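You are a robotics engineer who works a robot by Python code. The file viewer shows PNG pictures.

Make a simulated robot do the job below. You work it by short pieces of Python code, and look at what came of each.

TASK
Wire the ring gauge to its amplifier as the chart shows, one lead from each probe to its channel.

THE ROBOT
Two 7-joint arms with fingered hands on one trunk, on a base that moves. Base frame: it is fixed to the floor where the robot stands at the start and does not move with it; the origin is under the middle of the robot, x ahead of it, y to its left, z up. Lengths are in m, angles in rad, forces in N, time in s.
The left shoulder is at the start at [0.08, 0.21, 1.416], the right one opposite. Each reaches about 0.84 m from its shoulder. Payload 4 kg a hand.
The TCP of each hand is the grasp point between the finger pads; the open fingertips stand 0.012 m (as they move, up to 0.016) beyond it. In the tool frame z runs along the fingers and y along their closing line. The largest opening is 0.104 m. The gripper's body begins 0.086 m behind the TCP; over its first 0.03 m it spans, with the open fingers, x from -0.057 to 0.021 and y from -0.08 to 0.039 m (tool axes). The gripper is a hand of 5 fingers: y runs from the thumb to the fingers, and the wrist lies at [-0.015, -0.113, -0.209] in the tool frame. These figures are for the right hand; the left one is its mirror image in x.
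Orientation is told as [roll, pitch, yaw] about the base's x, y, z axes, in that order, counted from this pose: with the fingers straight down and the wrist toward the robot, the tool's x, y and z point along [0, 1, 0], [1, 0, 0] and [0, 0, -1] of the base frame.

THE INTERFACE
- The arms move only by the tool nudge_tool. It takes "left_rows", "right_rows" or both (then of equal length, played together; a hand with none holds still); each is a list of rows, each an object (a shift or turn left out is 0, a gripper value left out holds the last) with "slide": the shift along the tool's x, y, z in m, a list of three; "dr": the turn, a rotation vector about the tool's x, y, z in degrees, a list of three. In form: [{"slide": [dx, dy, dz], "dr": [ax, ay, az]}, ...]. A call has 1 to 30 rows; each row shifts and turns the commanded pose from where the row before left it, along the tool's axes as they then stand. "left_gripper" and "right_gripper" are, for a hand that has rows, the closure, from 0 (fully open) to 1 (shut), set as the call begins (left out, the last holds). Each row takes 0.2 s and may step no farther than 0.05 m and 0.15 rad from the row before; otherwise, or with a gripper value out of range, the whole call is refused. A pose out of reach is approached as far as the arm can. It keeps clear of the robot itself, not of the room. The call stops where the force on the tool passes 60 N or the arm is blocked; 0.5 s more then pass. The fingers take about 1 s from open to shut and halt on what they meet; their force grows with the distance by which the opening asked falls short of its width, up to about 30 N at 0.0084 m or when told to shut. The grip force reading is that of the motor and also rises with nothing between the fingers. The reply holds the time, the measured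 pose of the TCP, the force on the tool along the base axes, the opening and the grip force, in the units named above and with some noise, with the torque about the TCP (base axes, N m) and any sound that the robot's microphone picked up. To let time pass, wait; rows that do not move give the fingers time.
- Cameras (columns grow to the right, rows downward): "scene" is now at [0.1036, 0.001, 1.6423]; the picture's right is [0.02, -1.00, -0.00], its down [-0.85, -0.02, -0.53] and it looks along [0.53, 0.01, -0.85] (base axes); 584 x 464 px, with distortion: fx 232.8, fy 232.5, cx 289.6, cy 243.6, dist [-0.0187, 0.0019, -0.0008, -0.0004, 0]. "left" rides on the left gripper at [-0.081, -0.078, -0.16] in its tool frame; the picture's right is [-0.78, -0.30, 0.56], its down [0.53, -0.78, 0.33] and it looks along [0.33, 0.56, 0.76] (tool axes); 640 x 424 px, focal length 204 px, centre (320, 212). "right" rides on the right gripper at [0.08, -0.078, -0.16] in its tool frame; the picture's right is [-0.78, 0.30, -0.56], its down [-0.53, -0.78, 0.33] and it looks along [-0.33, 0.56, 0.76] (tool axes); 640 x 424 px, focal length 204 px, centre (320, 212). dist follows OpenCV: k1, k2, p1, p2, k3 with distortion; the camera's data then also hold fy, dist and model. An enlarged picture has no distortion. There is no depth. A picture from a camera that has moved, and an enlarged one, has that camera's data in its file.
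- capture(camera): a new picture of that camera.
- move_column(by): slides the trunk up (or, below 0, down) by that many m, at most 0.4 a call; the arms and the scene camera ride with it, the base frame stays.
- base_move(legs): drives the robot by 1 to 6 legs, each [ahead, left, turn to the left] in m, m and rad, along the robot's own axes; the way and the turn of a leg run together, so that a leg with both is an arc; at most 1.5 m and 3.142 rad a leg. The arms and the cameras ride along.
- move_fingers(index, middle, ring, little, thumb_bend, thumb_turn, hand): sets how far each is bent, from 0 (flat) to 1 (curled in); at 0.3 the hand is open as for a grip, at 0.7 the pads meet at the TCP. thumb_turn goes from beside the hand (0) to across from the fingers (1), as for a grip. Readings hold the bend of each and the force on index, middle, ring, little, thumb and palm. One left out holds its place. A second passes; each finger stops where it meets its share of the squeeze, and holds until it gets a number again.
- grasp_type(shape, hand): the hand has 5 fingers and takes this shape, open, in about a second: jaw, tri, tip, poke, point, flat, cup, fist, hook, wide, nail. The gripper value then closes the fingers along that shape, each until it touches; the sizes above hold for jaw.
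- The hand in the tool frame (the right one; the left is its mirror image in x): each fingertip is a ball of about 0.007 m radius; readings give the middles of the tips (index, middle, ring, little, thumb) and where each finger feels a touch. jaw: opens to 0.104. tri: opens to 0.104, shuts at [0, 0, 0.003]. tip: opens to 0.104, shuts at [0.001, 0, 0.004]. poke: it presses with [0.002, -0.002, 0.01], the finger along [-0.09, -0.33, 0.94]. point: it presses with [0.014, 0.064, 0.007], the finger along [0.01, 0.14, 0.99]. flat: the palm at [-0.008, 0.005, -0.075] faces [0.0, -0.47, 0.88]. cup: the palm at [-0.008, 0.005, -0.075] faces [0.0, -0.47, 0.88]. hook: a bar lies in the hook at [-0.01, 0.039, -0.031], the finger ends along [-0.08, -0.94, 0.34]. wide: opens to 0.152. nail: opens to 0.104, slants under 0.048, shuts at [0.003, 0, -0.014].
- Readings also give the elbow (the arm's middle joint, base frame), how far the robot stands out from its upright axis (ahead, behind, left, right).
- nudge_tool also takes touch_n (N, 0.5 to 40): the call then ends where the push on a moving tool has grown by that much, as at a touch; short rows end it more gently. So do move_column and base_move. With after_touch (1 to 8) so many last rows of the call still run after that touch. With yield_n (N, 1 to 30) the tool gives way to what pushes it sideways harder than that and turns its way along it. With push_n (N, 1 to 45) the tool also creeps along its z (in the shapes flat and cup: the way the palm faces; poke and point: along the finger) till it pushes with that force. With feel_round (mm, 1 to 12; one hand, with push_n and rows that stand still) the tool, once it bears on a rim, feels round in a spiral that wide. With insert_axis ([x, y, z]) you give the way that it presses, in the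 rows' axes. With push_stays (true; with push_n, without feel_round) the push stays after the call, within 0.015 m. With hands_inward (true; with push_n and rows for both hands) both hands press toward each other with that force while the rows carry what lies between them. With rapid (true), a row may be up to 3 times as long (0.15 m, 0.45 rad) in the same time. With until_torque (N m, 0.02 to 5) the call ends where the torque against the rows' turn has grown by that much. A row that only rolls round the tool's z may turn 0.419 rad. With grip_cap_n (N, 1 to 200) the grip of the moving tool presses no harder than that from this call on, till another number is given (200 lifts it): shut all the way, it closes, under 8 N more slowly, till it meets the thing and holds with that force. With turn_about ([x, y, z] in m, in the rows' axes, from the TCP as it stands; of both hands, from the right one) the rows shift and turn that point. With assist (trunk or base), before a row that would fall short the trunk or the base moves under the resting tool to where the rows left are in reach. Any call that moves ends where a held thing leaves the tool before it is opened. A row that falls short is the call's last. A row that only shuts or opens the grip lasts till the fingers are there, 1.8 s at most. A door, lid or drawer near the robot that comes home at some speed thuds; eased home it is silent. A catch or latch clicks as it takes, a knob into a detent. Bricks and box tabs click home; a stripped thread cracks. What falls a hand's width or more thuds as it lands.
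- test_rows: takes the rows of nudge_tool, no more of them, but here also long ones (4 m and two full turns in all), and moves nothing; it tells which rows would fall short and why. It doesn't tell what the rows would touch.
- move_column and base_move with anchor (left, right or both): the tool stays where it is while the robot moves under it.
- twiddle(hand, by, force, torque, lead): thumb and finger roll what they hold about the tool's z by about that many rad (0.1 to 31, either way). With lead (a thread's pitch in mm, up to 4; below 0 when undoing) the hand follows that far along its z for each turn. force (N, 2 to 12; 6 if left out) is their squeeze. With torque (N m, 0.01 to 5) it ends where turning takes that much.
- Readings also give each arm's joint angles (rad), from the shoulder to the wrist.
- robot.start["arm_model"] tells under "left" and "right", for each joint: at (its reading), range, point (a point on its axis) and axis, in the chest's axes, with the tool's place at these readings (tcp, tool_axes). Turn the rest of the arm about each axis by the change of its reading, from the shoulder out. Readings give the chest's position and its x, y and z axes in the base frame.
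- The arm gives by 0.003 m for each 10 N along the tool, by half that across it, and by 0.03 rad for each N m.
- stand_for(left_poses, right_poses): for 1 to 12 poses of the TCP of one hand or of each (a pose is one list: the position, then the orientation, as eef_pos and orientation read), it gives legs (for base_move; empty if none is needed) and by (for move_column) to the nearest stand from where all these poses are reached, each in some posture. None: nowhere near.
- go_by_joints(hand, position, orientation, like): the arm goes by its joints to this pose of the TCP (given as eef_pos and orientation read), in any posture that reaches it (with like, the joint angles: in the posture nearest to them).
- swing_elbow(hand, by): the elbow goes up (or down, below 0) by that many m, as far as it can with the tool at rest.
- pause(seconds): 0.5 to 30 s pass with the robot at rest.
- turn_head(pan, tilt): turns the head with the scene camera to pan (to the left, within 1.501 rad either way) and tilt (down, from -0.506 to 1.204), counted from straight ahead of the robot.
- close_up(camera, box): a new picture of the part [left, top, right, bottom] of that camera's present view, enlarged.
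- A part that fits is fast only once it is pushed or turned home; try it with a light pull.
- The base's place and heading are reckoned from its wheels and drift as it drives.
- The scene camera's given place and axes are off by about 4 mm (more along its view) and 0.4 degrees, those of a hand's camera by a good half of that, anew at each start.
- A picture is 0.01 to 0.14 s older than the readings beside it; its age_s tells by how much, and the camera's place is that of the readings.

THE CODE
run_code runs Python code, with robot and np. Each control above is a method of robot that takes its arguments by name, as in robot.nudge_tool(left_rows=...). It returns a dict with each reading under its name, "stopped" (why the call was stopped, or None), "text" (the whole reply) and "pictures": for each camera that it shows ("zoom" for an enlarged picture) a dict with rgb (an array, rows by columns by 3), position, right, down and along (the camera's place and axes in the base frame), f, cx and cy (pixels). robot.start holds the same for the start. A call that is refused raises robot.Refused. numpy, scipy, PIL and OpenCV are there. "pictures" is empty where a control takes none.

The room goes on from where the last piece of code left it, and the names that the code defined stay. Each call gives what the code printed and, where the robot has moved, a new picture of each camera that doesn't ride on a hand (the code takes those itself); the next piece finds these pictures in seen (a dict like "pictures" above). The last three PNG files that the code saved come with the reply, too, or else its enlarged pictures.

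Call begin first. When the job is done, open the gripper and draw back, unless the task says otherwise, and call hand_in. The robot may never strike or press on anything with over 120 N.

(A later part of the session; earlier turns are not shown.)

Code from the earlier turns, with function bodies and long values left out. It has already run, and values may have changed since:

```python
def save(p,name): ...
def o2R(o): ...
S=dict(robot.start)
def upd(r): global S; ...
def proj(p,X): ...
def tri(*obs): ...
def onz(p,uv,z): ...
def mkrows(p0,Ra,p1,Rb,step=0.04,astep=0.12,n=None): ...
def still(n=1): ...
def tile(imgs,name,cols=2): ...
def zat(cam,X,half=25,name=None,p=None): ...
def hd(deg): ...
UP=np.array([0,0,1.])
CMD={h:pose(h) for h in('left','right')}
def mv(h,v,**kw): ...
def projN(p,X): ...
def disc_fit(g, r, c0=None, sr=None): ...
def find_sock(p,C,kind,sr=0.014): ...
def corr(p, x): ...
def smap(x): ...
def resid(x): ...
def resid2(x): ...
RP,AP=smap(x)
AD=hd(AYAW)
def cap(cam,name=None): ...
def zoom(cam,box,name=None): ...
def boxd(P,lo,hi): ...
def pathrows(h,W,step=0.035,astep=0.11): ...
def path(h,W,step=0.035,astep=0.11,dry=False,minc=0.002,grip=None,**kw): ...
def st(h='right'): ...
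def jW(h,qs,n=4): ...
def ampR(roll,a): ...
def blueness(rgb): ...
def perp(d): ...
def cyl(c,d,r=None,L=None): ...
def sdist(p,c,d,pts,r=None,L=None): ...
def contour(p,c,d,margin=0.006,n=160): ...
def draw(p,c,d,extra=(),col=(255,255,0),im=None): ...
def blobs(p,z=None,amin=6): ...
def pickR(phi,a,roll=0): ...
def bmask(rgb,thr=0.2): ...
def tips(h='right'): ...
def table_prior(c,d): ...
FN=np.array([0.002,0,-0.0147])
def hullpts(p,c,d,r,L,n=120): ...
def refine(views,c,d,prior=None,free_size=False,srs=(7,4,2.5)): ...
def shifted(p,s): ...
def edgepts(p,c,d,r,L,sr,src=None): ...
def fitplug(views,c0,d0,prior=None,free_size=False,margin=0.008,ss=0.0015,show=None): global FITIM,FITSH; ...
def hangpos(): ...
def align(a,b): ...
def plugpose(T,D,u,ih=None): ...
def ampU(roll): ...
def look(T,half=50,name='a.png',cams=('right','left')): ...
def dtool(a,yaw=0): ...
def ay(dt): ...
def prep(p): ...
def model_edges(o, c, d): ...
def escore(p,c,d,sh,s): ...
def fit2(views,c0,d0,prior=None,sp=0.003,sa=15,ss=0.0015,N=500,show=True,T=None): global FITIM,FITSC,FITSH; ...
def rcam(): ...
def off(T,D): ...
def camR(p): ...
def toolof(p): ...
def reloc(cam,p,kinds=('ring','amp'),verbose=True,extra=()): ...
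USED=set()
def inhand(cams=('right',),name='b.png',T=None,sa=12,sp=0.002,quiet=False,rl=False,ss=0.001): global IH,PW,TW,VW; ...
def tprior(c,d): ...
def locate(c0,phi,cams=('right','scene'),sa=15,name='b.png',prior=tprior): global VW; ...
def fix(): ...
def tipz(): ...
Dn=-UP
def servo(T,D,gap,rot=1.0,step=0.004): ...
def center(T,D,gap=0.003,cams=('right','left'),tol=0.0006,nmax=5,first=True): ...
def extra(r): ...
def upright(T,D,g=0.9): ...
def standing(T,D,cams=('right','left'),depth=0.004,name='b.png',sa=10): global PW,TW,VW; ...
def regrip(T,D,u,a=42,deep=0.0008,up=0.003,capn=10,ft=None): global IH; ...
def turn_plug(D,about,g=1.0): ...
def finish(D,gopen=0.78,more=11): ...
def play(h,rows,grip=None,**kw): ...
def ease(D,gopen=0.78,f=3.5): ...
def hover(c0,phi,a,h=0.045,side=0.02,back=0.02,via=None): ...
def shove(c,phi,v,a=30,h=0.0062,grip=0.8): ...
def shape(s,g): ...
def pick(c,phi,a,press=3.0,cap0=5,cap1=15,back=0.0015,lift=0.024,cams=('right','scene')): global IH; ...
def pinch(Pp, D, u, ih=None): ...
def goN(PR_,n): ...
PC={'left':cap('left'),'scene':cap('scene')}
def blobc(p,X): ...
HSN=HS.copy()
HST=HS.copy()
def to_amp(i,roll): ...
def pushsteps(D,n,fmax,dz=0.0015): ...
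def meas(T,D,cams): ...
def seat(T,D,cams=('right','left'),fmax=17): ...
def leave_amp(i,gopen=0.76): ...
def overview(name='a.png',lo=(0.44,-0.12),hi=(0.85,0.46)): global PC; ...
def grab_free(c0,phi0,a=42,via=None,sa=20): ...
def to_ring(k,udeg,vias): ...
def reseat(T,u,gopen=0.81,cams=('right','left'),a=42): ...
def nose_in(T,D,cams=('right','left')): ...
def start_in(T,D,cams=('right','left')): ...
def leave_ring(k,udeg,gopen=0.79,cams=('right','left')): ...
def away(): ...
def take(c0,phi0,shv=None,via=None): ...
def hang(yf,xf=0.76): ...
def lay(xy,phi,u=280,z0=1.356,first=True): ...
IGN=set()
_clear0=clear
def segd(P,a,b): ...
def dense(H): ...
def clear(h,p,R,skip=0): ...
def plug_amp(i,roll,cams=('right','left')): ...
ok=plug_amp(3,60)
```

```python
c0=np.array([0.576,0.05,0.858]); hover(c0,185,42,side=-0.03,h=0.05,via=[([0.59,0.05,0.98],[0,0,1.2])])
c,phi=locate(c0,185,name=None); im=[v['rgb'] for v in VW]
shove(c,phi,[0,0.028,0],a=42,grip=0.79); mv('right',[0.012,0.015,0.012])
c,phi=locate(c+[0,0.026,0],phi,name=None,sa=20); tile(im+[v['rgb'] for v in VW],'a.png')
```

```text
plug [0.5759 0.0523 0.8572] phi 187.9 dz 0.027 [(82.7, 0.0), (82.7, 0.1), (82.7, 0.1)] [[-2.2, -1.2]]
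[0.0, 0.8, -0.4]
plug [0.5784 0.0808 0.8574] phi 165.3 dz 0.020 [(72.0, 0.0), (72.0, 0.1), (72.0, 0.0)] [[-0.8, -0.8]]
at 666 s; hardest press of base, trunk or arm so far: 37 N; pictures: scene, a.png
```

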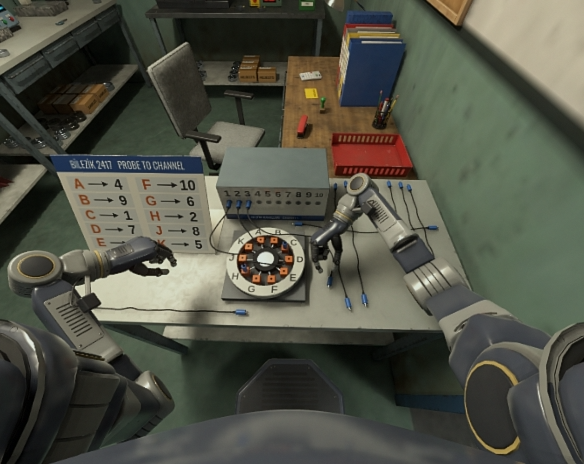

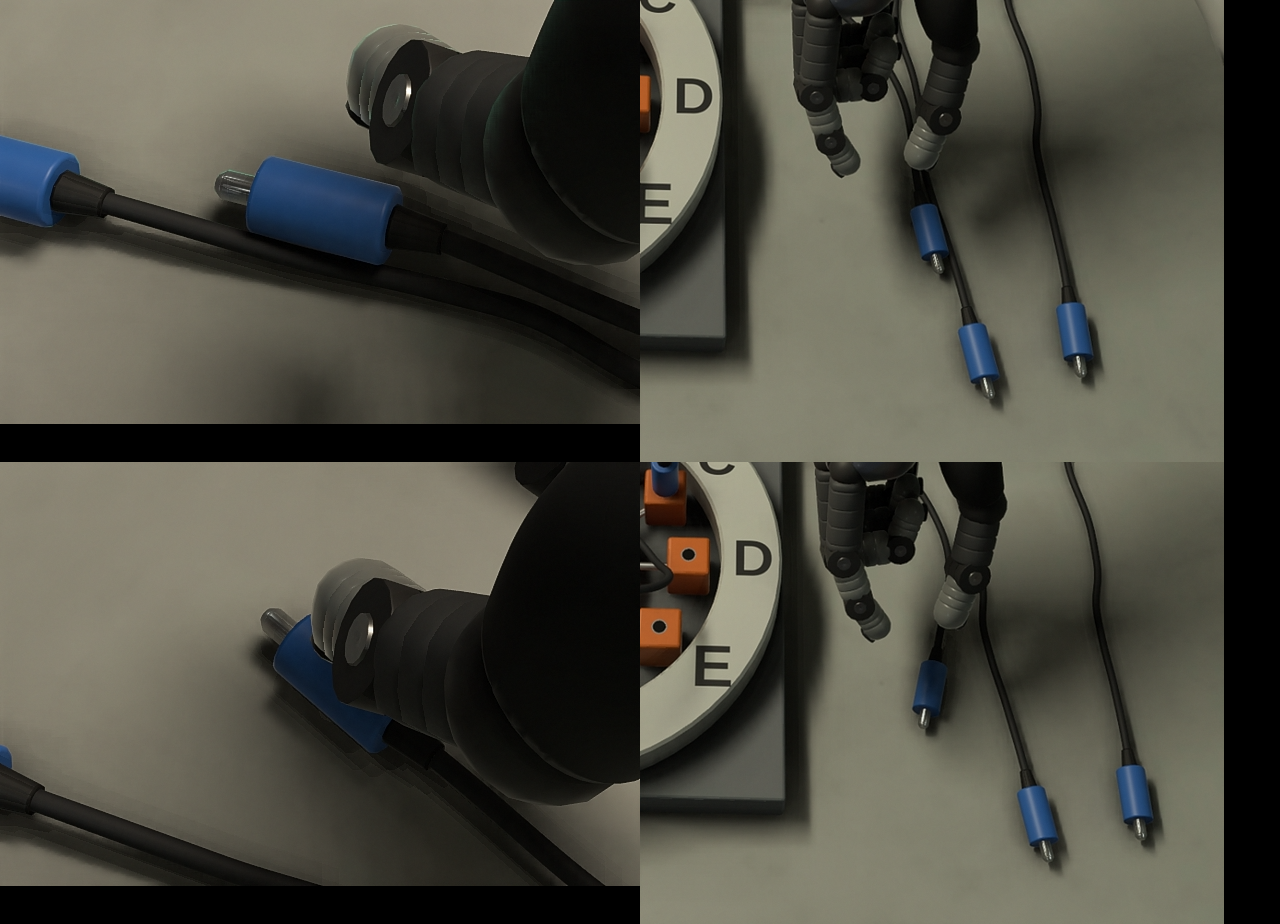

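```python
def nose_in(T,D,cams=('right','left')):
    play('right',still(1),grip=1.0,grip_cap_n=10)
    for k in range(7):
        pushsteps(D,3 if k==0 else 2,6.2,0.001)
        dep,tilt,deep,along=meas(T,D,cams); print('   deep %.1f along %.1f'%(deep*1000,along*1000))
        F=-np.array(S['right_contact_force'])@D
        if dep>0.0036 or F>6.2 or deep<-0.0052 or tilt>8: break
        if dep<0.0015 and F>2.5: return False
    return dep>0.0028
def plug_ring(k,udeg,vias,cams=('right','left')):
    T=RP[k]; to_ring(k,udeg,vias)
    print('clear at home',{k_:round(v,3) for k_,v in clear('right',*plugpose(T+0.009*Dn,Dn,hd(udeg))).items() if v<0.02})
    return start_in(T,Dn,cams) and reseat(T,hd(udeg),gopen=0.79,cams=cams)
ok=pick(c,phi,42,press=4,cap0=6,cap1=12,back=0.002)
if ok: ok=plug_ring('E',215,[[0.60,0.10,0.97]])
if ok: leave_ring('E',215)
```

```text
STOPPED: stopped in row 8 (right hand): the force on the tool changed by as much as was asked; the commanded pose now lies on the row's line, as far along as the tool got
down [0.9, 0.3, 5.6] [4.2, 0.0, 0.0, 0.0, 1.5, 0.1] [6.0, 7.4]
shut [0.3, -0.9, 3.6] [5.1, 0.1, 0.1, 0.0, 8.9, 0.0] 0.0102
held [4.8, 0.0, 0.1, 0.0, 5.2, 0.0] 0.0082
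in tool [-0.2 -1.7  6.4] a,yaw [39.3 -2.2] [(73.6, 0.0), (73.6, 0.0), (73.6, 0.1)] shift [[-0.0, -0.3]] mid [ 0.5 -1.8  3.6] tool-reading [-2.1 -0.6 -0.3]
right p=[0.5877 0.2167 0.9409] o=[-0.886 -0.04   2.175] F=[-0.2, -0.7, -0.7] M=[0.01, 0.0, 0.01] gap=0.0081 gf=5.7 ff=[5.3, 0.0, 0.0, 0.0, 5.3, 0.1] t=683.7 
   q [1.007, -0.007, -1.164, 1.824, 0.993, -1.412, -2.271] elbow [0.246, -0.0121, 0.987]
right reloc ['D', 'E', 'F', 4, 5, 7] [ 0.2 -0.6 -1.4  0.2 -0.3  2. ] maxres 0.3
left reloc ['A', 'D', 'E', 'F', 'G', 'J', 'K', 4, 5, 6, 7, 8, 9, 10] [0.9 1.1 0.6 0.  0.9 0.5] maxres 0.2
in tool [ 0.2 -1.1  6.5] a,yaw [40.   0.5] [(65.8, 0.0), (65.8, 0.0), (65.7, 0.0)] shift [[-0.2, -0.2]] mid [ 0.6 -1.5  3.6] tool-reading [-0.8  1.3 -0.2]
tip-socket mm: along -17.5 lateral [-2.4  2.4  0. ] tilt [-1.   2.8  0. ]
clear at home {'ring': 0.009}
tip-socket mm: along -6.2 lateral [-1.3 -1.1  0. ] tilt [-0.2 -0.2  0. ]
tip-socket mm: along -2.8 lateral [-0.3 -0.1  0. ] tilt [-0.4 -0.   0. ]
tip-socket mm: along -2.8 lateral [-0.3 -0.1  0. ] tilt [-0.4 -0.   0. ]
  push [(1.4, 1.5, 3.9), (1.8, 0.2, 3.9), (2.0, 0.7, 4.1)]
tip-socket mm: along 1.4 lateral [0.3 0.1 0. ] tilt [ 3.2 -1.9  0. ]
   deep -2.5 along 0.2
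  push [(3.1, 0.2, 6.5), (2.4, 1.6, 9.0)]
tip-socket mm: along 2.7 lateral [ 0.  -0.4  0. ] tilt [ 2.8 -2.2  0. ]
   deep -2.3 along 0.5
  push [(3.9, 0.8, 8.8), (5.0, 0.7, 9.2)]
tip-socket mm: along 3.2 lateral [ 0.3 -0.   0. ] tilt [ 3.2 -1.4  0. ]
   deep -2.9 along 0.4
  push [(6.1, 1.2, 9.0), (5.8, 1.9, 8.8)]
tip-socket mm: along 3.4 lateral [-0.4 -0.6  0. ] tilt [ 3.4 -3.6  0. ]
   deep -3.0 along -0.3
  push [(7.2, 1.5, 8.9)]
tip-socket mm: along 4.0 lateral [-0.1 -0.9  0. ] tilt [ 4.2 -3.2  0. ]
   deep -2.4 along -0.9
[(62.6, 0.0), (62.6, 0.0), (60.8, 0.1)]
tip-socket mm: along 4.4 lateral [0.4 0.1 0. ] tilt [3.6 1.  0. ]
  err [-1.3 -1.1  4.4]
  err [-1.1  2.5  1.7]
  err [-0.3 -1.6  0.2]
shut [0.2, 1.1, 0.9] [10.4, 0.1, 0.0, 0.0, 9.8, 0.1] [[1.7, 9.8, 4.0], [0.1, -13.4, 3.1]] [[0.0019, 0.0065, 0.0043], None, None, None, [0.0004, -0.0073, 0.0029]]
tip-socket mm: along 4.2 lateral [0.2 0.1 0. ] tilt [1.5 2.5 0. ]
   deep 0.4 along 2.6
  push [(4.0, 1.6, 18.1), (5.6, 1.4, 18.7), (9.0, 1.2, 19.1)]
tip-socket mm: along 4.8 lateral [0.5 0.6 0. ] tilt [4.  3.3 0. ]
   deep 0.4 along 2.3
  turn [-1.4, 1.8, 8.0] {}
  push [(10.1, 3.0, 18.5), (7.9, 3.1, 18.6), (7.7, 2.2, 18.3), {'heard': 'snap'}]
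  push [(8.8, 1.5, 18.3), (11.1, 1.6, 18.5)]
tip-socket mm: along 9.4 lateral [ 0.1 -0.2  0. ] tilt [-0.3 -0.7  0. ]
   deep 0.1 along 1.8
home
ease [11.1, 8.4, 7.4, 7.3, 4.6, 0.0] open F [0.4, -0.2, -0.9] {}
[(73.9, 0.0), (73.9, 0.0), (73.9, 0.0)]
tip-socket mm: along 9.3 lateral [ 0.1 -0.1  0. ] tilt [-0.3 -0.3  0. ]
[-0.3, 0.0, -0.3]
at 718 s; hardest press of base, trunk or arm so far: 37 N; pictures: scene, b.png, c.png, a.png
```

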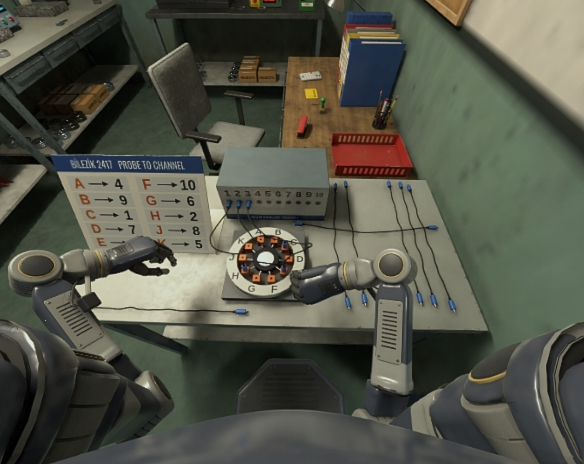

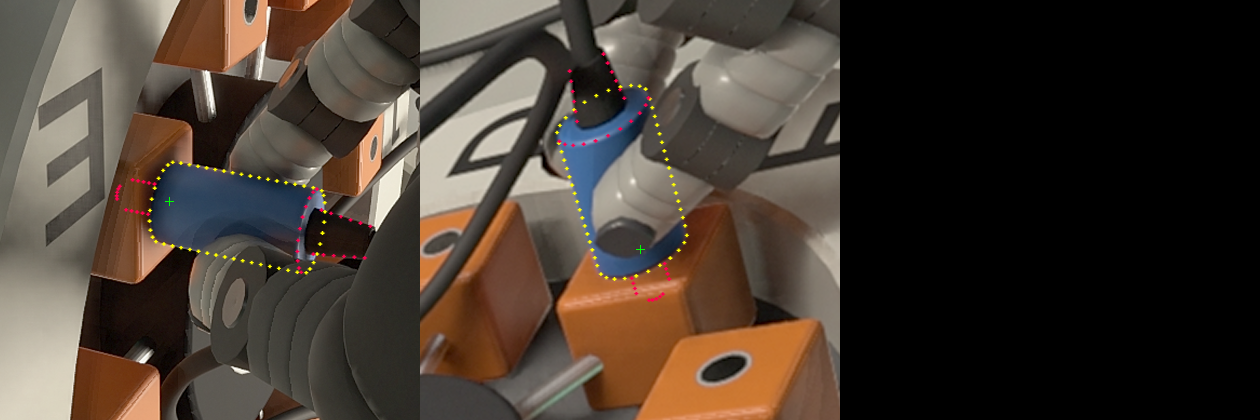

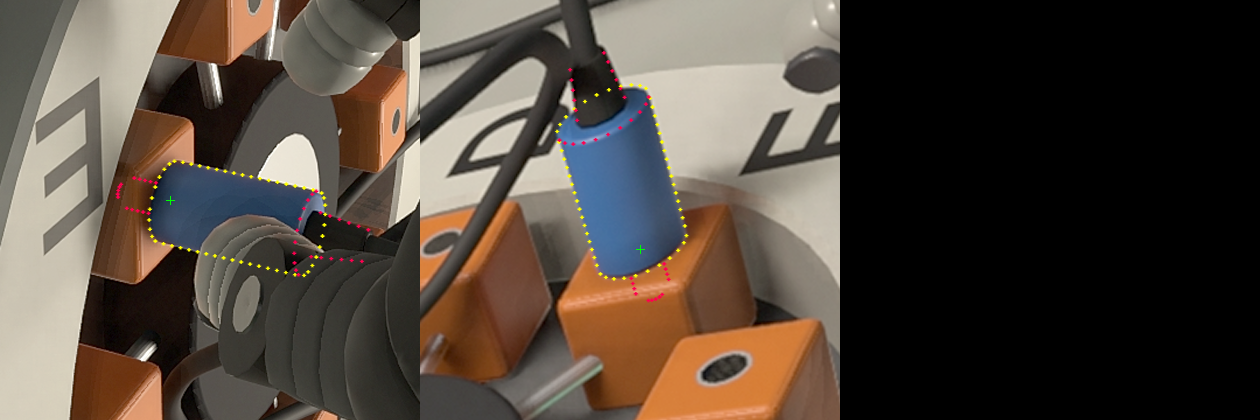

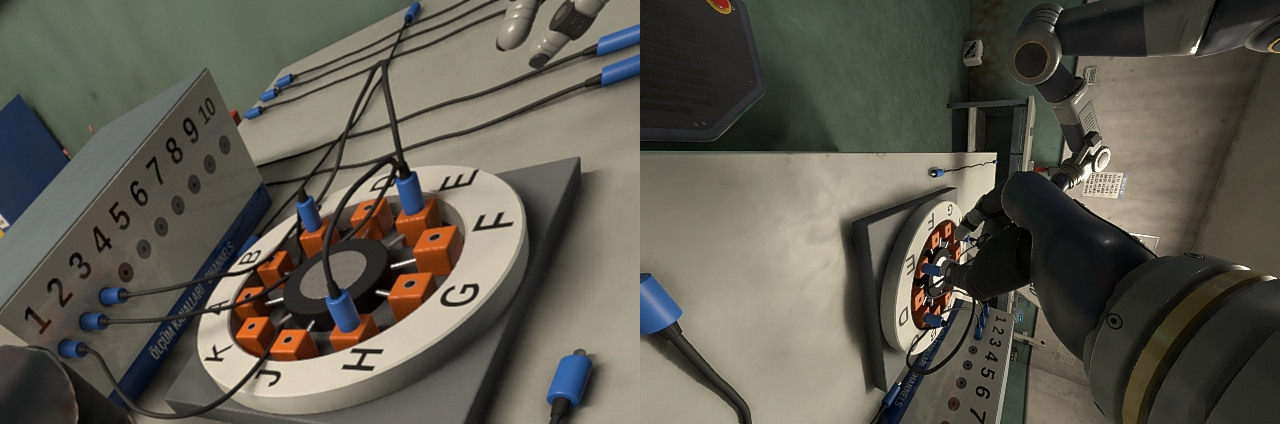

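```python
P,R=CMD['right']
path('right',[(P+[-0.01,-0.03,0.08],R),([0.60,-0.03,1.04],[0,0,0.9])],step=0.035); st()
shape('nail',0.76)
path('right',[([0.68,-0.12,1.02],[0,0,0]),([0.74,-0.22,0.93],[0,0,0])],step=0.03); st()
p=cap('right'); a=zoom('scene',[205,165,480,330],'a.png')
for X,A in blobs(a): print(X.round(3),round(A),end='; ')
zr=zat('right',[0.77,-0.28,0.858],60,None,p); tile([p['rgb'],zr['rgb']],'b.png')
```

```text
right p=[ 0.5985 -0.0292  1.0392] o=[0.001 0.002 0.902] F=[0.6, -0.1, -0.6] M=[0.0, -0.02, -0.02] gap=0.0221 gf=0.1 ff=[0.1, 0.1, 0.0, 0.0, 0.0, 0.0] t=722.5 
   q [1.028, 0.592, -0.77, 1.97, 1.047, -1.836, -0.59] elbow [0.3321, -0.1506, 1.0298]
right p=[ 0.7397 -0.2203  0.931 ] o=[ 0.005 -0.003  0.   ] F=[0.2, -0.4, 1.0] M=[-0.01, 0.0, 0.01] gap=0.0251 gf=0.1 ff=[0.1, 0.0, 0.0, 0.0, 0.0, 0.0] t=729.1 
   q [0.991, 0.665, -0.693, 1.326, 0.614, -1.222, -0.302] elbow [0.3473, -0.1642, 1.0417]
[ 1.002 -0.196  0.858] 285; [ 1.    -0.021  0.858] 222; [ 0.996 -0.242  0.858] 286; [0.987 0.021 0.858] 187; [ 0.98  -0.272  0.858] 295; [0.891 0.431 0.858] 365; [0.891 0.394 0.858] 387; [0.89  0.357 0.858] 406; [0.833 0.309 0.858] 372; [0.828 0.367 0.858] 337; [0.828 0.167 0.858] 372; [0.822 0.104 0.858] 91; [0.797 0.171 0.858] 337; [0.712 0.219 0.858] 152; [0.623 0.343 0.858] 118; [0.62  0.221 0.858] 128; [ 0.525 -0.178  0.858] 387; [ 0.523 -0.015  0.858] 348; [ 0.52  -0.217  0.858] 403; [0.512 0.034 0.858] 344; [ 0.504 -0.265  0.858] 431; [0.484 0.34  0.858] 332;
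at 729 s; hardest press of base, trunk or arm so far: 37 N; pictures: scene, a.png, b.png
```

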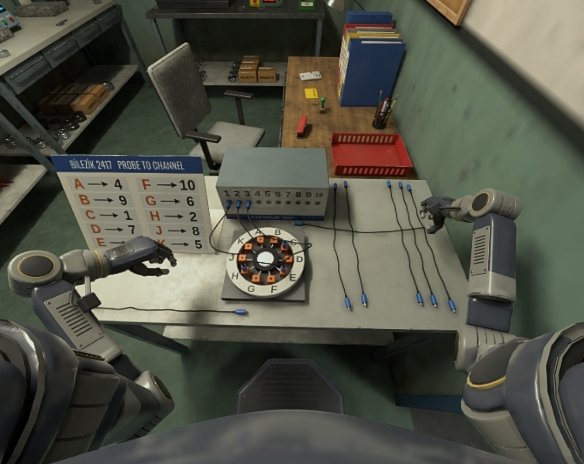

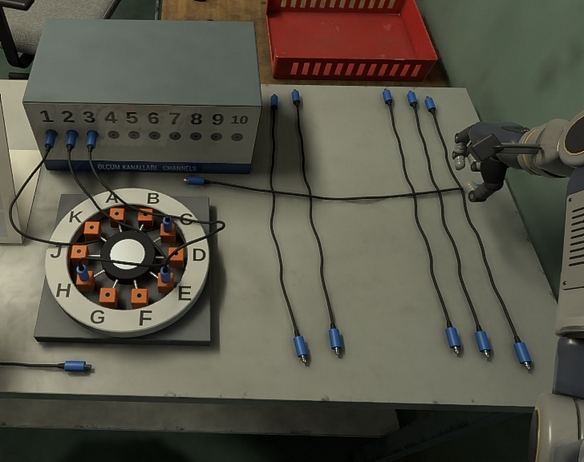

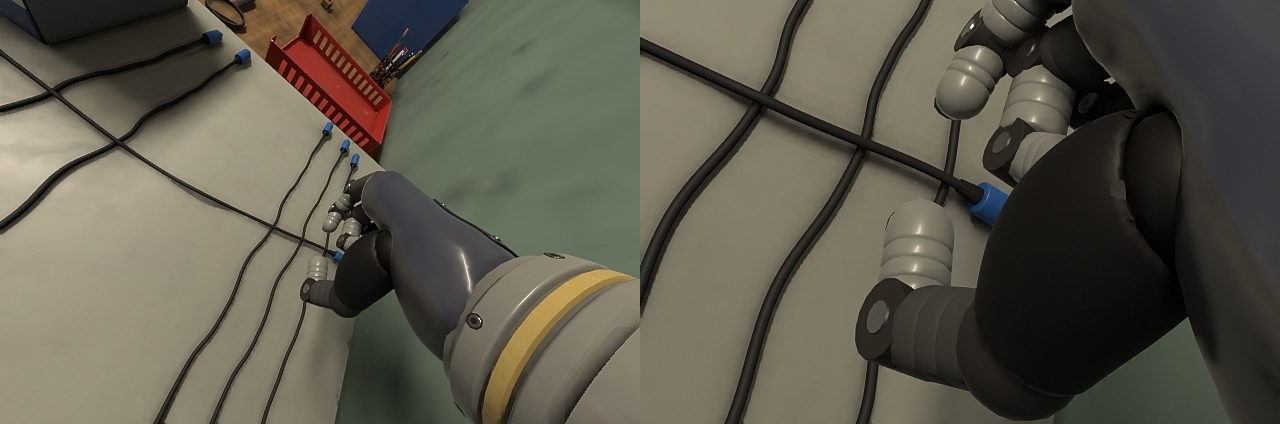

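```python
c0=onz(zr,(348,203),0.858)+[0,-0.008,0]; print(c0)
path('right',[([c0[0]+0.012,c0[1]+0.008,0.89],[0,0,-0.1])],step=0.02); play('right',still(1)); st()
c,phi=locate(c0,268,cams=('right',),name='a.png'); save(VW[0],'b.png')
print(clear('right',c-pickR(phi-180,0)@FN,pickR(phi-180,0)))
```

```text
[ 0.7803 -0.2994  0.858 ]
right p=[ 0.7937 -0.2931  0.8901] o=[ 0.001 -0.002 -0.097] F=[-0.3, 0.0, -0.5] M=[-0.03, -0.01, 0.01] gap=0.0251 gf=0.1 ff=[0.0, 0.1, 0.0, 0.0, 0.0, 0.0] t=730.9 
   q [0.859, 0.859, -0.616, 0.831, 0.686, -0.976, -0.391] elbow [0.4015, -0.1844, 1.0785]
plug [ 0.7812 -0.2985  0.8581] phi 267.9 dz 0.006 [(22.6, 0.0), (22.6, 0.0), (22.6, 0.0)] []
{'table': 0.00038720568021256146, 'chart': 0.6317692718334211, 'wall': 0.023767667897759574, 'ring': 0.364853503160167, 'cab': 0.31261279431978733, 'chart2': 0.6266172059441308, 'chart3': 0.6246263487149047, 'amp': 0.2902151751362582, 'plugs': 0.40883502867952237}
at 731 s; hardest press of base, trunk or arm so far: 37 N; pictures: scene, a.png, b.png
```

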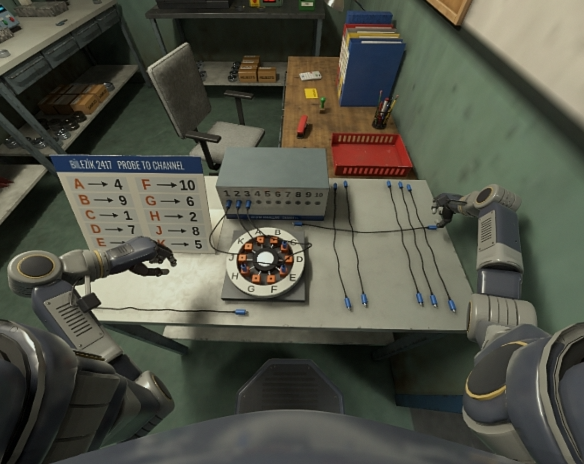

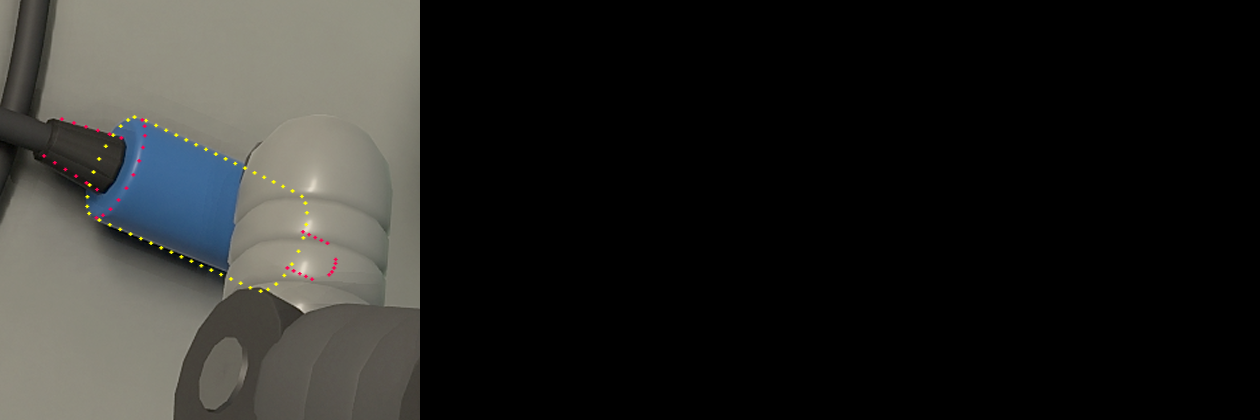

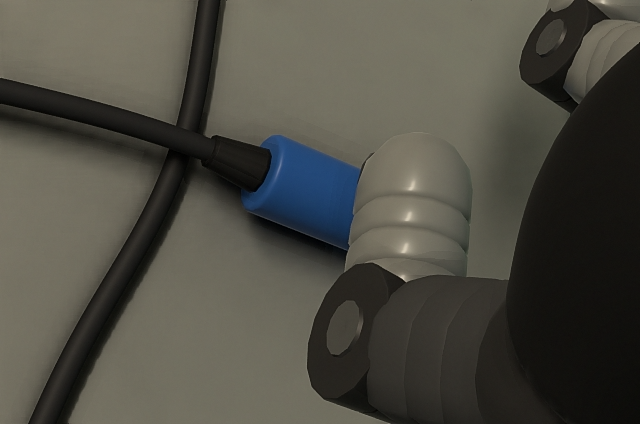

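```python
_inhand=inhand
def pick_plain(c,phi,a=0):
    global inhand
    inhand=lambda *a_,**k_:None
    try: ok=pick(c,phi,a,back=0.0)
    finally: inhand=_inhand
    fix(); return ok
ok=pick_plain(c,phi-180)
W=[([0.78,-0.26,0.95],[0,0,0]),([0.77,-0.12,1.15],[0,-0.6,0]),([0.77,0.02,1.28],[0,-1.0,0]),([0.77,0.04,1.37],[0,-1.1,0]),([0.88,-0.13,1.37],[0,-1.1,0]),([0.88,-0.13,1.30],[0,-1.1,0])]
if ok:
    path('right',W,dry=True)
    path('right',W[:3],step=0.025,minc=-0.001); path('right',W[3:4],step=0.012); st(); zoom('scene',[205,60,480,330],'a.png')
```

```text
STOPPED: stopped in row 9 (right hand): the force on the tool changed by as much as was asked; the commanded pose now lies on the row's line, as far along as the tool got
down [0.8, 0.7, 5.3] [4.6, 0.0, 0.0, 0.0, 0.0, 0.0] [4.2, 5.7]
shut [0.1, 0.1, 4.4] [6.7, 0.1, 0.1, 0.1, 3.8, 0.0] 0.0116
held [13.3, 0.0, 0.0, 0.0, 13.3, 0.1] 0.0075
every row is in reach {'table': 0.021, 'chart': 0.467, 'wall': 0.024, 'ring': 0.359, 'cab': 0.071, 'chart2': 0.42, 'chart3': 0.378, 'amp': 0.234, 'plugs': 0.354}
right p=[0.7697 0.0416 1.3708] o=[ 0.011 -1.103 -0.008] F=[0.4, -0.4, 0.0] M=[-0.02, 0.01, 0.0] gap=0.0074 gf=15.4 ff=[14.0, 0.0, 0.0, 0.1, 14.1, 0.1] t=748.9 
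   q [0.36, 0.934, -0.564, 2.059, -0.08, -1.178, 0.473] elbow [0.4764, -0.0993, 1.0935]
at 750 s; hardest press of base, trunk or arm so far: 37 N; pictures: scene, a.png
```

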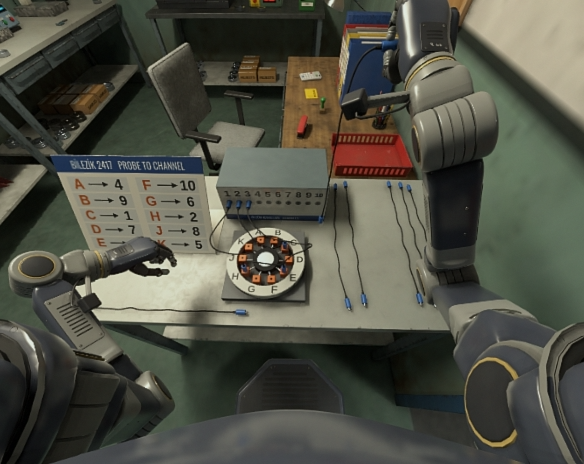

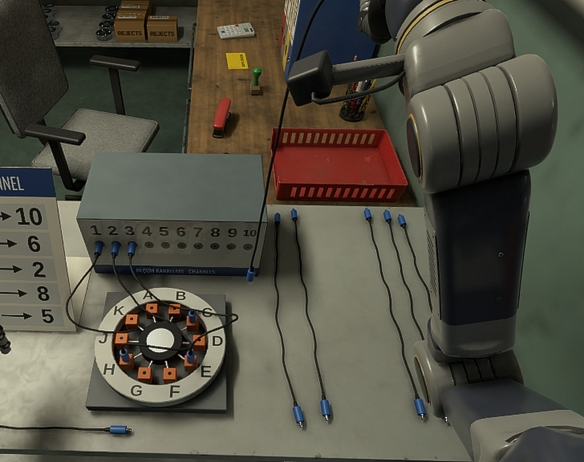

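```python
fix(); Rh=o2R([0,-1.1,0])
goN((np.array([0.77,-0.14,1.37]),Rh),21); goN((np.array([0.90,-0.15,1.35]),Rh),14); goN((np.array([0.90,-0.15,1.31]),Rh),7); upd(robot.pause(seconds=1.5))
W=[([0.84,-0.15,1.29],Rh),([0.74,-0.15,1.26],[0,-0.9,-0.1]),([0.62,-0.14,1.16],[0,-0.5,-0.5]),([0.54,-0.12,1.02],[0,-0.1,-1.1]),([0.51,-0.105,0.90],[0,0,-1.5])]
path('right',W,step=0.02); st(); fix(); zoom('scene',[205,165,480,330],'a.png');
```

```text
right p=[ 0.5083 -0.106   0.9045] o=[-0.001 -0.006 -1.5  ] F=[0.2, -0.6, 0.9] M=[0.03, -0.02, -0.02] gap=0.0071 gf=15.0 ff=[14.2, 0.1, 0.0, 0.0, 14.2, 0.1] t=776.0 
   q [0.74, -0.171, -0.733, 2.042, -0.78, -1.766, 1.262] elbow [0.2079, 0.0241, 0.9927]
at 776 s; hardest press of base, trunk or arm so far: 37 N; pictures: scene, a.png
```

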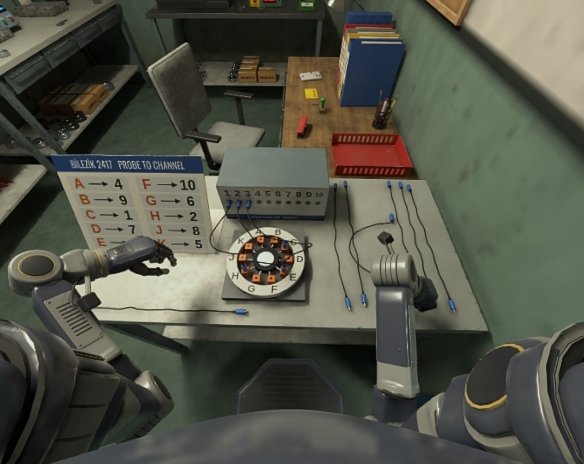

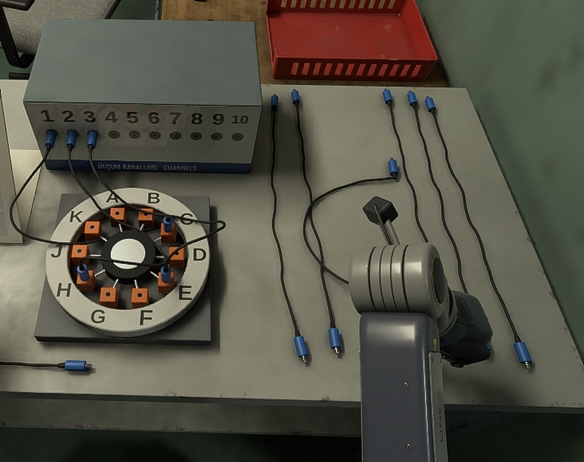

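```python
mv('right',[0,0,-0.04],step=0.01,blend=0); r=mv('right',[0,0,-0.03],step=0.002,touch_n=2,blend=0)
play('right',still(2),grip=0.76); mv('right',[0,0,0.06],step=0.015); fix()
path('right',[([0.56,-0.08,1.02],[0,0,-0.7]),([0.58,-0.04,1.02],[0,0,0.4])]); fix()
shape('tip',0.97)
a=zoom('scene',[215,190,345,295]); b=zat('left',[0.64,0.22,0.95],70,None,PC['left']); p=cap('right'); cc=zat('right',[0.64,0.2,0.95],100,None,p)
tile([a['rgb'],b['rgb'],cc['rgb'],zoom('scene',[310,190,480,330])['rgb']],'a.png')
```

```text
STOPPED: stopped in row 11 (right hand): the force on the tool changed by as much as was asked; the commanded pose now lies on the row's line, as far along as the tool got
at 794 s; hardest press of base, trunk or arm so far: 37 N; pictures: scene, a.png
```

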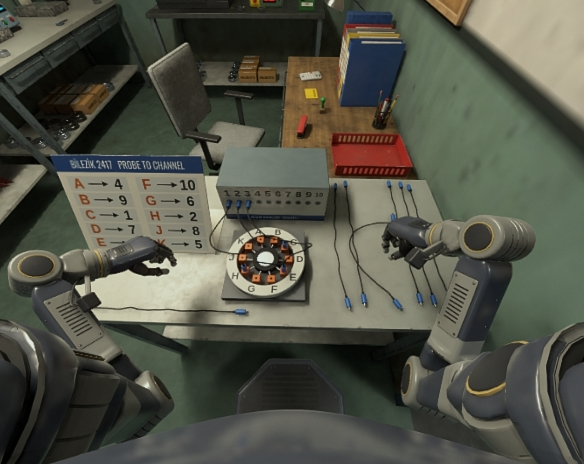

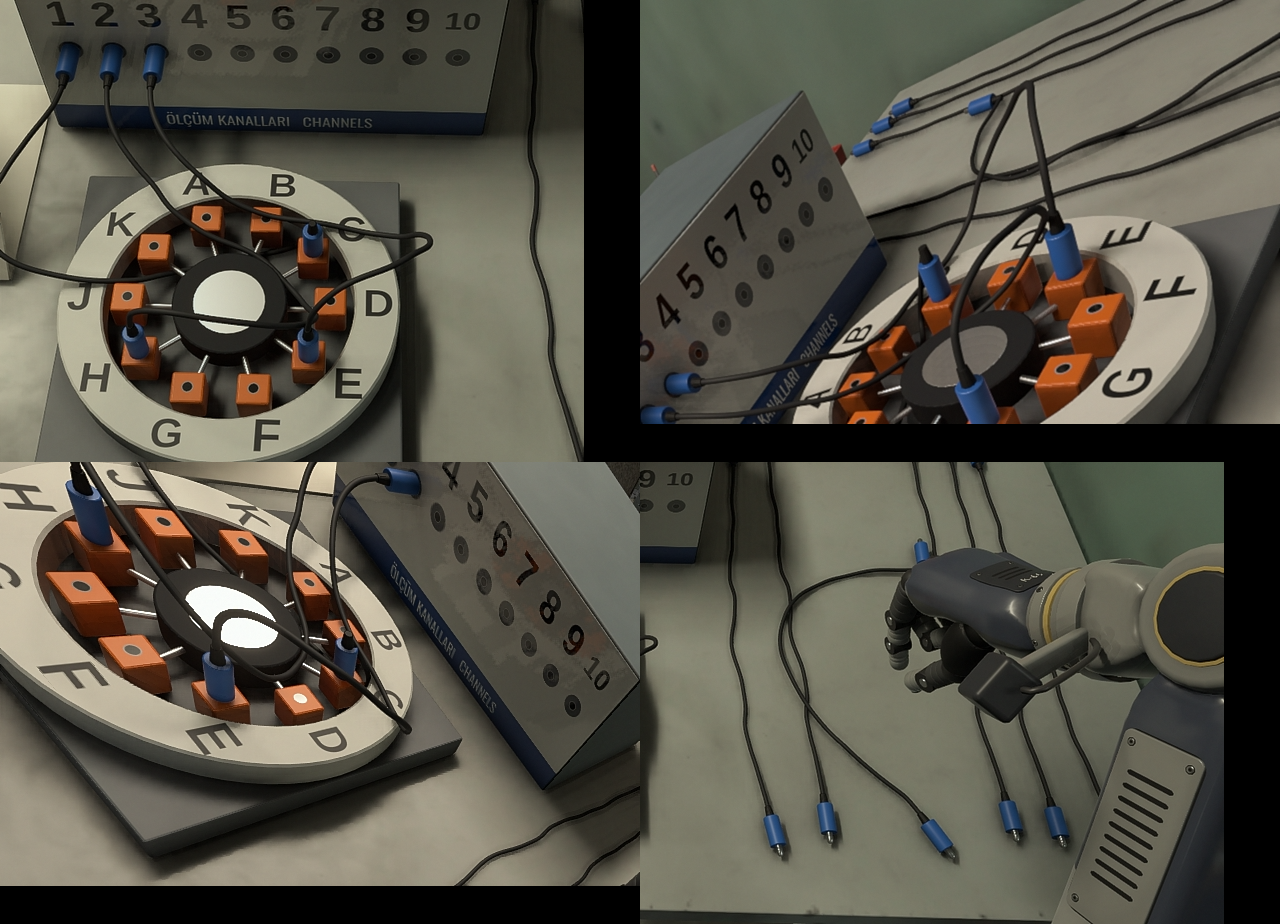

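```python
print('E apex',tri((a,(432,243)),(b,(388,85))))
print('H apex',tri((a,(314,316)),(b,(407,207))))
print('E apex right cam', tri((a,(432,243)),(cc,(408,730-462))), tri((a,(432,243)),(cc,(235,611-462))))
for X in [(0.62,0.13,0.99),(0.6,0.2,0.98)]: print(proj(a,X),proj(b,X),proj(cc,X))
```

```text
E apex (array([0.6304, 0.1398, 0.9701]), array([0.0035, 0.0035]))
H apex (array([0.5994, 0.2142, 0.936 ]), array([0.0012, 0.0012]))
E apex right cam (array([0.6555, 0.1366, 0.9407]), array([0.002, 0.002])) (array([0.575 , 0.1479, 1.0371]), array([0.0142, 0.0142]))
[452.9821 245.4666] [396.5256  28.216 ] [380.2802 234.9948]
[336.8067 282.22  ] [390.2732 107.3849] [248.1833 139.0759]
at 794 s; hardest press of base, trunk or arm so far: 37 N; pictures: none, as the robot has not moved
```

```python
a=zoom('scene',[340,260,470,330])
print([(X.round(3).tolist(),round(A)) for X,A in blobs(a)])
ok=take([0.50,-0.105,0.858],210,via=[([0.56,-0.06,0.98],[0,0,1.2])])
if ok:
    hang(-0.05,0.75); zoom('scene',[230,60,480,330],'c.png')
```

```text
[([0.525, -0.178, 0.858], 402), ([0.523, -0.014, 0.858], 377), ([0.519, -0.217, 0.858], 409), ([0.511, 0.034, 0.858], 375), ([0.507, -0.108, 0.858], 397)]
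plug [ 0.508  -0.1081  0.8576] phi 207.0 dz 0.007 [(97.8, 0.0), (97.8, 0.0), (97.8, 0.1)] [[0.0, -1.1]]
STOPPED: stopped in row 9 (right hand): the force on the tool changed by as much as was asked; the commanded pose now lies on the row's line, as far along as the tool got
down [0.6, -0.8, 3.2] [0.3, 0.0, 0.0, 0.1, 2.9, 0.1] [5.3, 7.4]
shut [-1.1, 0.3, 2.3] [3.5, 0.1, 0.0, 0.0, 2.3, 0.0] 0.0111
held [5.9, 0.1, 0.0, 0.1, 5.9, 0.0] 0.0081
in tool [  2.8  -1.5 -13.6] a,yaw [24.9 -3.9] [(64.2, 0.0), (64.2, 0.0), (64.1, 0.0)] shift [[-0.3, -0.9]] mid [  2.5  -1.6 -14.7] tool-reading [-1.  -1.2 -1.1]
at 823 s; hardest press of base, trunk or arm so far: 37 N; pictures: scene, a.png, b.png, c.png
```

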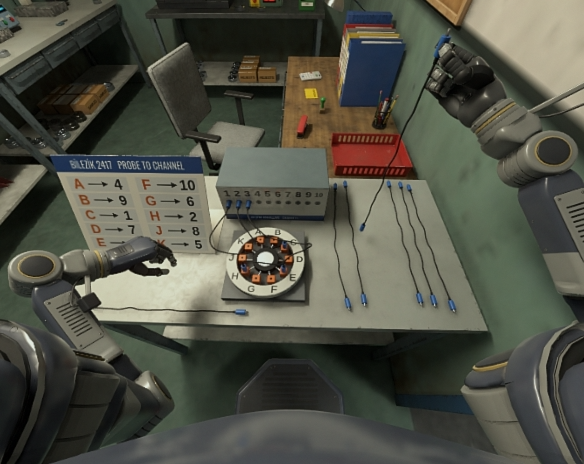

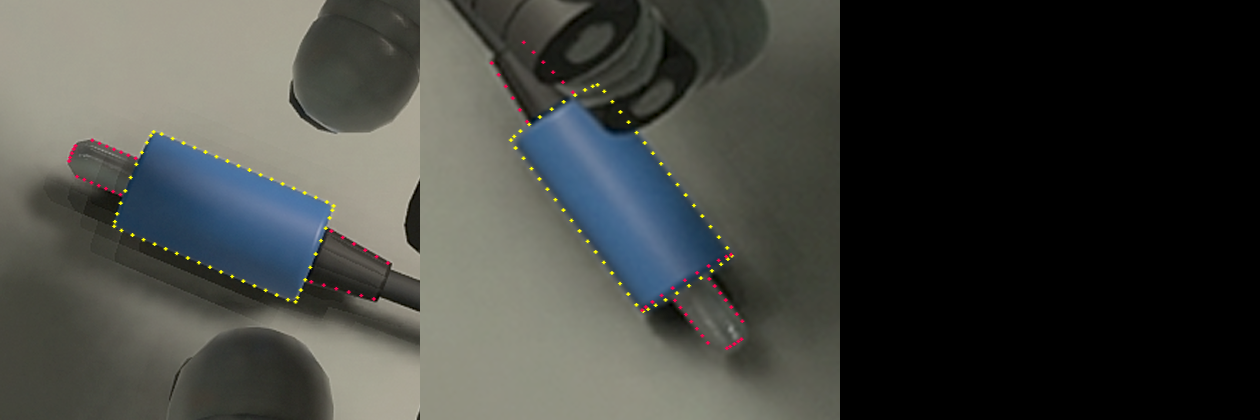

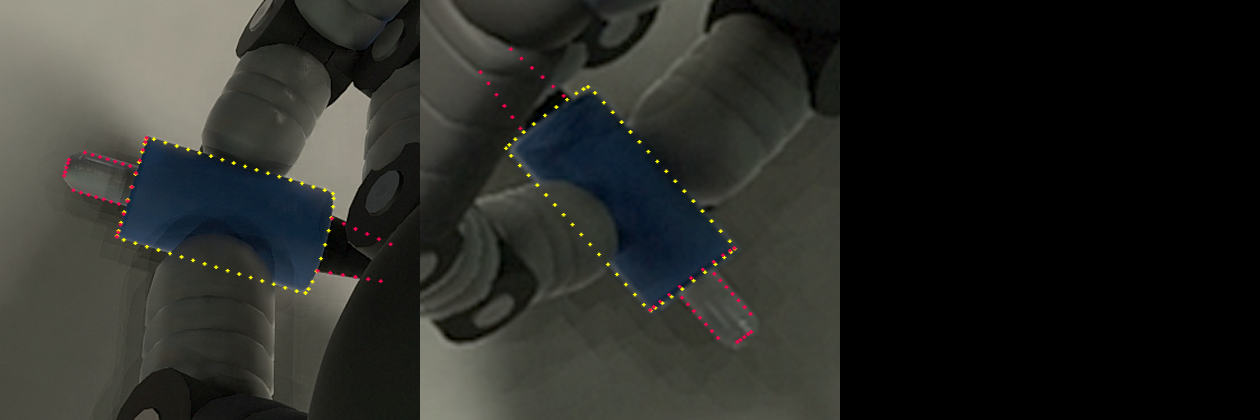

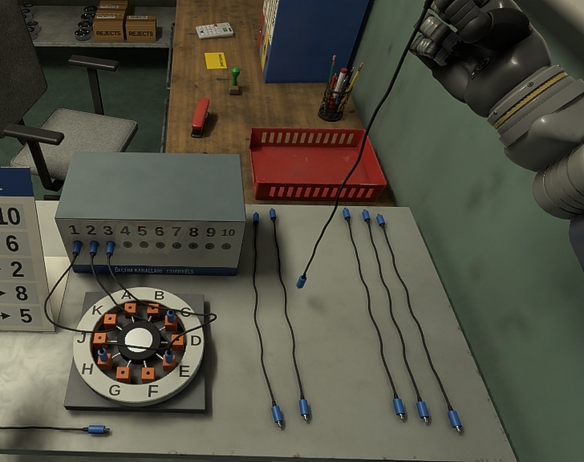

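```python
lay((0.555,0.105),180,first=False); a=zoom('scene',[230,175,440,330],'a.png')
fe=[X for X,A in blobs(a) if 0.5<X[0]<0.66 and 0.05<X[1]<0.15]; print(fe)
c_,phi_=locate(fe[0],180,cams=('scene',),sa=30,name=None)
if 140<phi_<230:
    ok=plug_amp(4,52)
    if ok: leave_amp(4); print(overview())
```

```text
[array([0.5645, 0.1075, 0.8579])]
plug [0.5628 0.1074 0.8579] phi 180.1 dz -0.003 [(49.0, 0.0), (49.0, 0.1), (48.9, 0.2)] []
right p=[0.7735 0.3139 0.9384] o=[ 0.356  0.911 -1.693] F=[0.9, -0.3, 0.1] M=[-0.01, 0.01, 0.0] gap=0.0074 gf=7.3 ff=[6.9, 0.0, 0.1, 0.0, 6.5, 0.1] t=854.9 
   q [-0.445, 0.77, -0.213, 1.047, 0.122, -1.438, 2.578] elbow [0.4433, 0.0686, 1.0578]
right reloc ['D', 'F', 4, 5, 6, 7, 8] [-0.  -0.3 -0.9 -0.2  0.   0.2] maxres 0.2
left reloc ['A', 'F', 'G', 'J', 'K', 4, 6] [ 1.   0.4  0.3 -0.7  0.1  0.3] maxres 0.2
in tool [  2.9  -1.6 -12.6] a,yaw [23.3 -1.5] [(54.1, 0.0), (53.8, 0.2), (53.8, 0.2)] shift [[0.3, -0.3]] mid [  2.7  -1.7 -14.7] tool-reading [-0.9 -0.6 -0.8]
tip-socket mm: along -26.5 lateral [-0.  -0.4  1.1] tilt [-0.1 -2.4 -0.6]
clear at home {'amp': 0.005, 'plugs': 0.013}
tip-socket mm: along -7.5 lateral [-0.  -0.2 -1.1] tilt [-0.  -0.6 -0.8]
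tip-socket mm: along -3.0 lateral [0.  0.2 0.3] tilt [-0.  -0.2 -0.3]
STOPPED: stopped in row 9 (right hand): the force on the tool changed by as much as was asked; the commanded pose now lies on the row's line, as far along as the tool got
[-1.3, 0.6, -0.1]
tip-socket mm: along 1.7 lateral [ 0.   0.2 -0.8] tilt [-0.1 -3.5 -1.5]
   deep -0.6 along -0.0
  turn [-3.0, 0.2, -1.6] {}
  push [(5.1, 1.2, 15.8), (5.8, 2.4, 16.6), (7.3, 2.3, 16.6)]
tip-socket mm: along 3.2 lateral [ 0.   0.7 -0.5] tilt [-0.  -1.2 -0.3]
   deep -1.7 along -0.4
  push [(7.6, 1.0, 16.6), (8.9, 0.4, 16.5), (8.9, 0.8, 16.7)]
tip-socket mm: along 6.8 lateral [-0.  -0.5  0.2] tilt [-0.1 -2.4  2.7]
   deep -0.5 along -0.7
  turn [-6.7, -0.7, -0.4] {'heard': 'snap'}
  push [(8.9, 2.0, 17.3), (9.3, 0.9, 17.4), (12.2, 0.5, 17.6)]
  push [(13.9, 0.2, 17.5)]
tip-socket mm: along 9.1 lateral [0.  0.7 1.4] tilt [0.  0.9 1.3]
   deep -0.5 along -1.0
home
ease [13.9, 10.4, 9.6, 7.5, 4.2, 2.5] open F [-1.3, -0.1, -0.3] {}
[(77.9, 0.0), (77.9, 0.0), (77.9, 0.0)]
tip-socket mm: along 8.4 lateral [0.  0.3 0.2] tilt [-0.  -0.4 -1.4]
[([0.713, 0.219, 0.858], 126), ([0.622, 0.342, 0.858], 137), ([0.62, 0.221, 0.858], 177), ([0.564, 0.05, 0.858], 370), ([0.523, -0.014, 0.858], 369), ([0.511, 0.034, 0.858], 364), ([0.483, 0.339, 0.858], 342)]
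at 886 s; hardest press of base, trunk or arm so far: 37 N; pictures: scene, b.png, c.png, a.png
```

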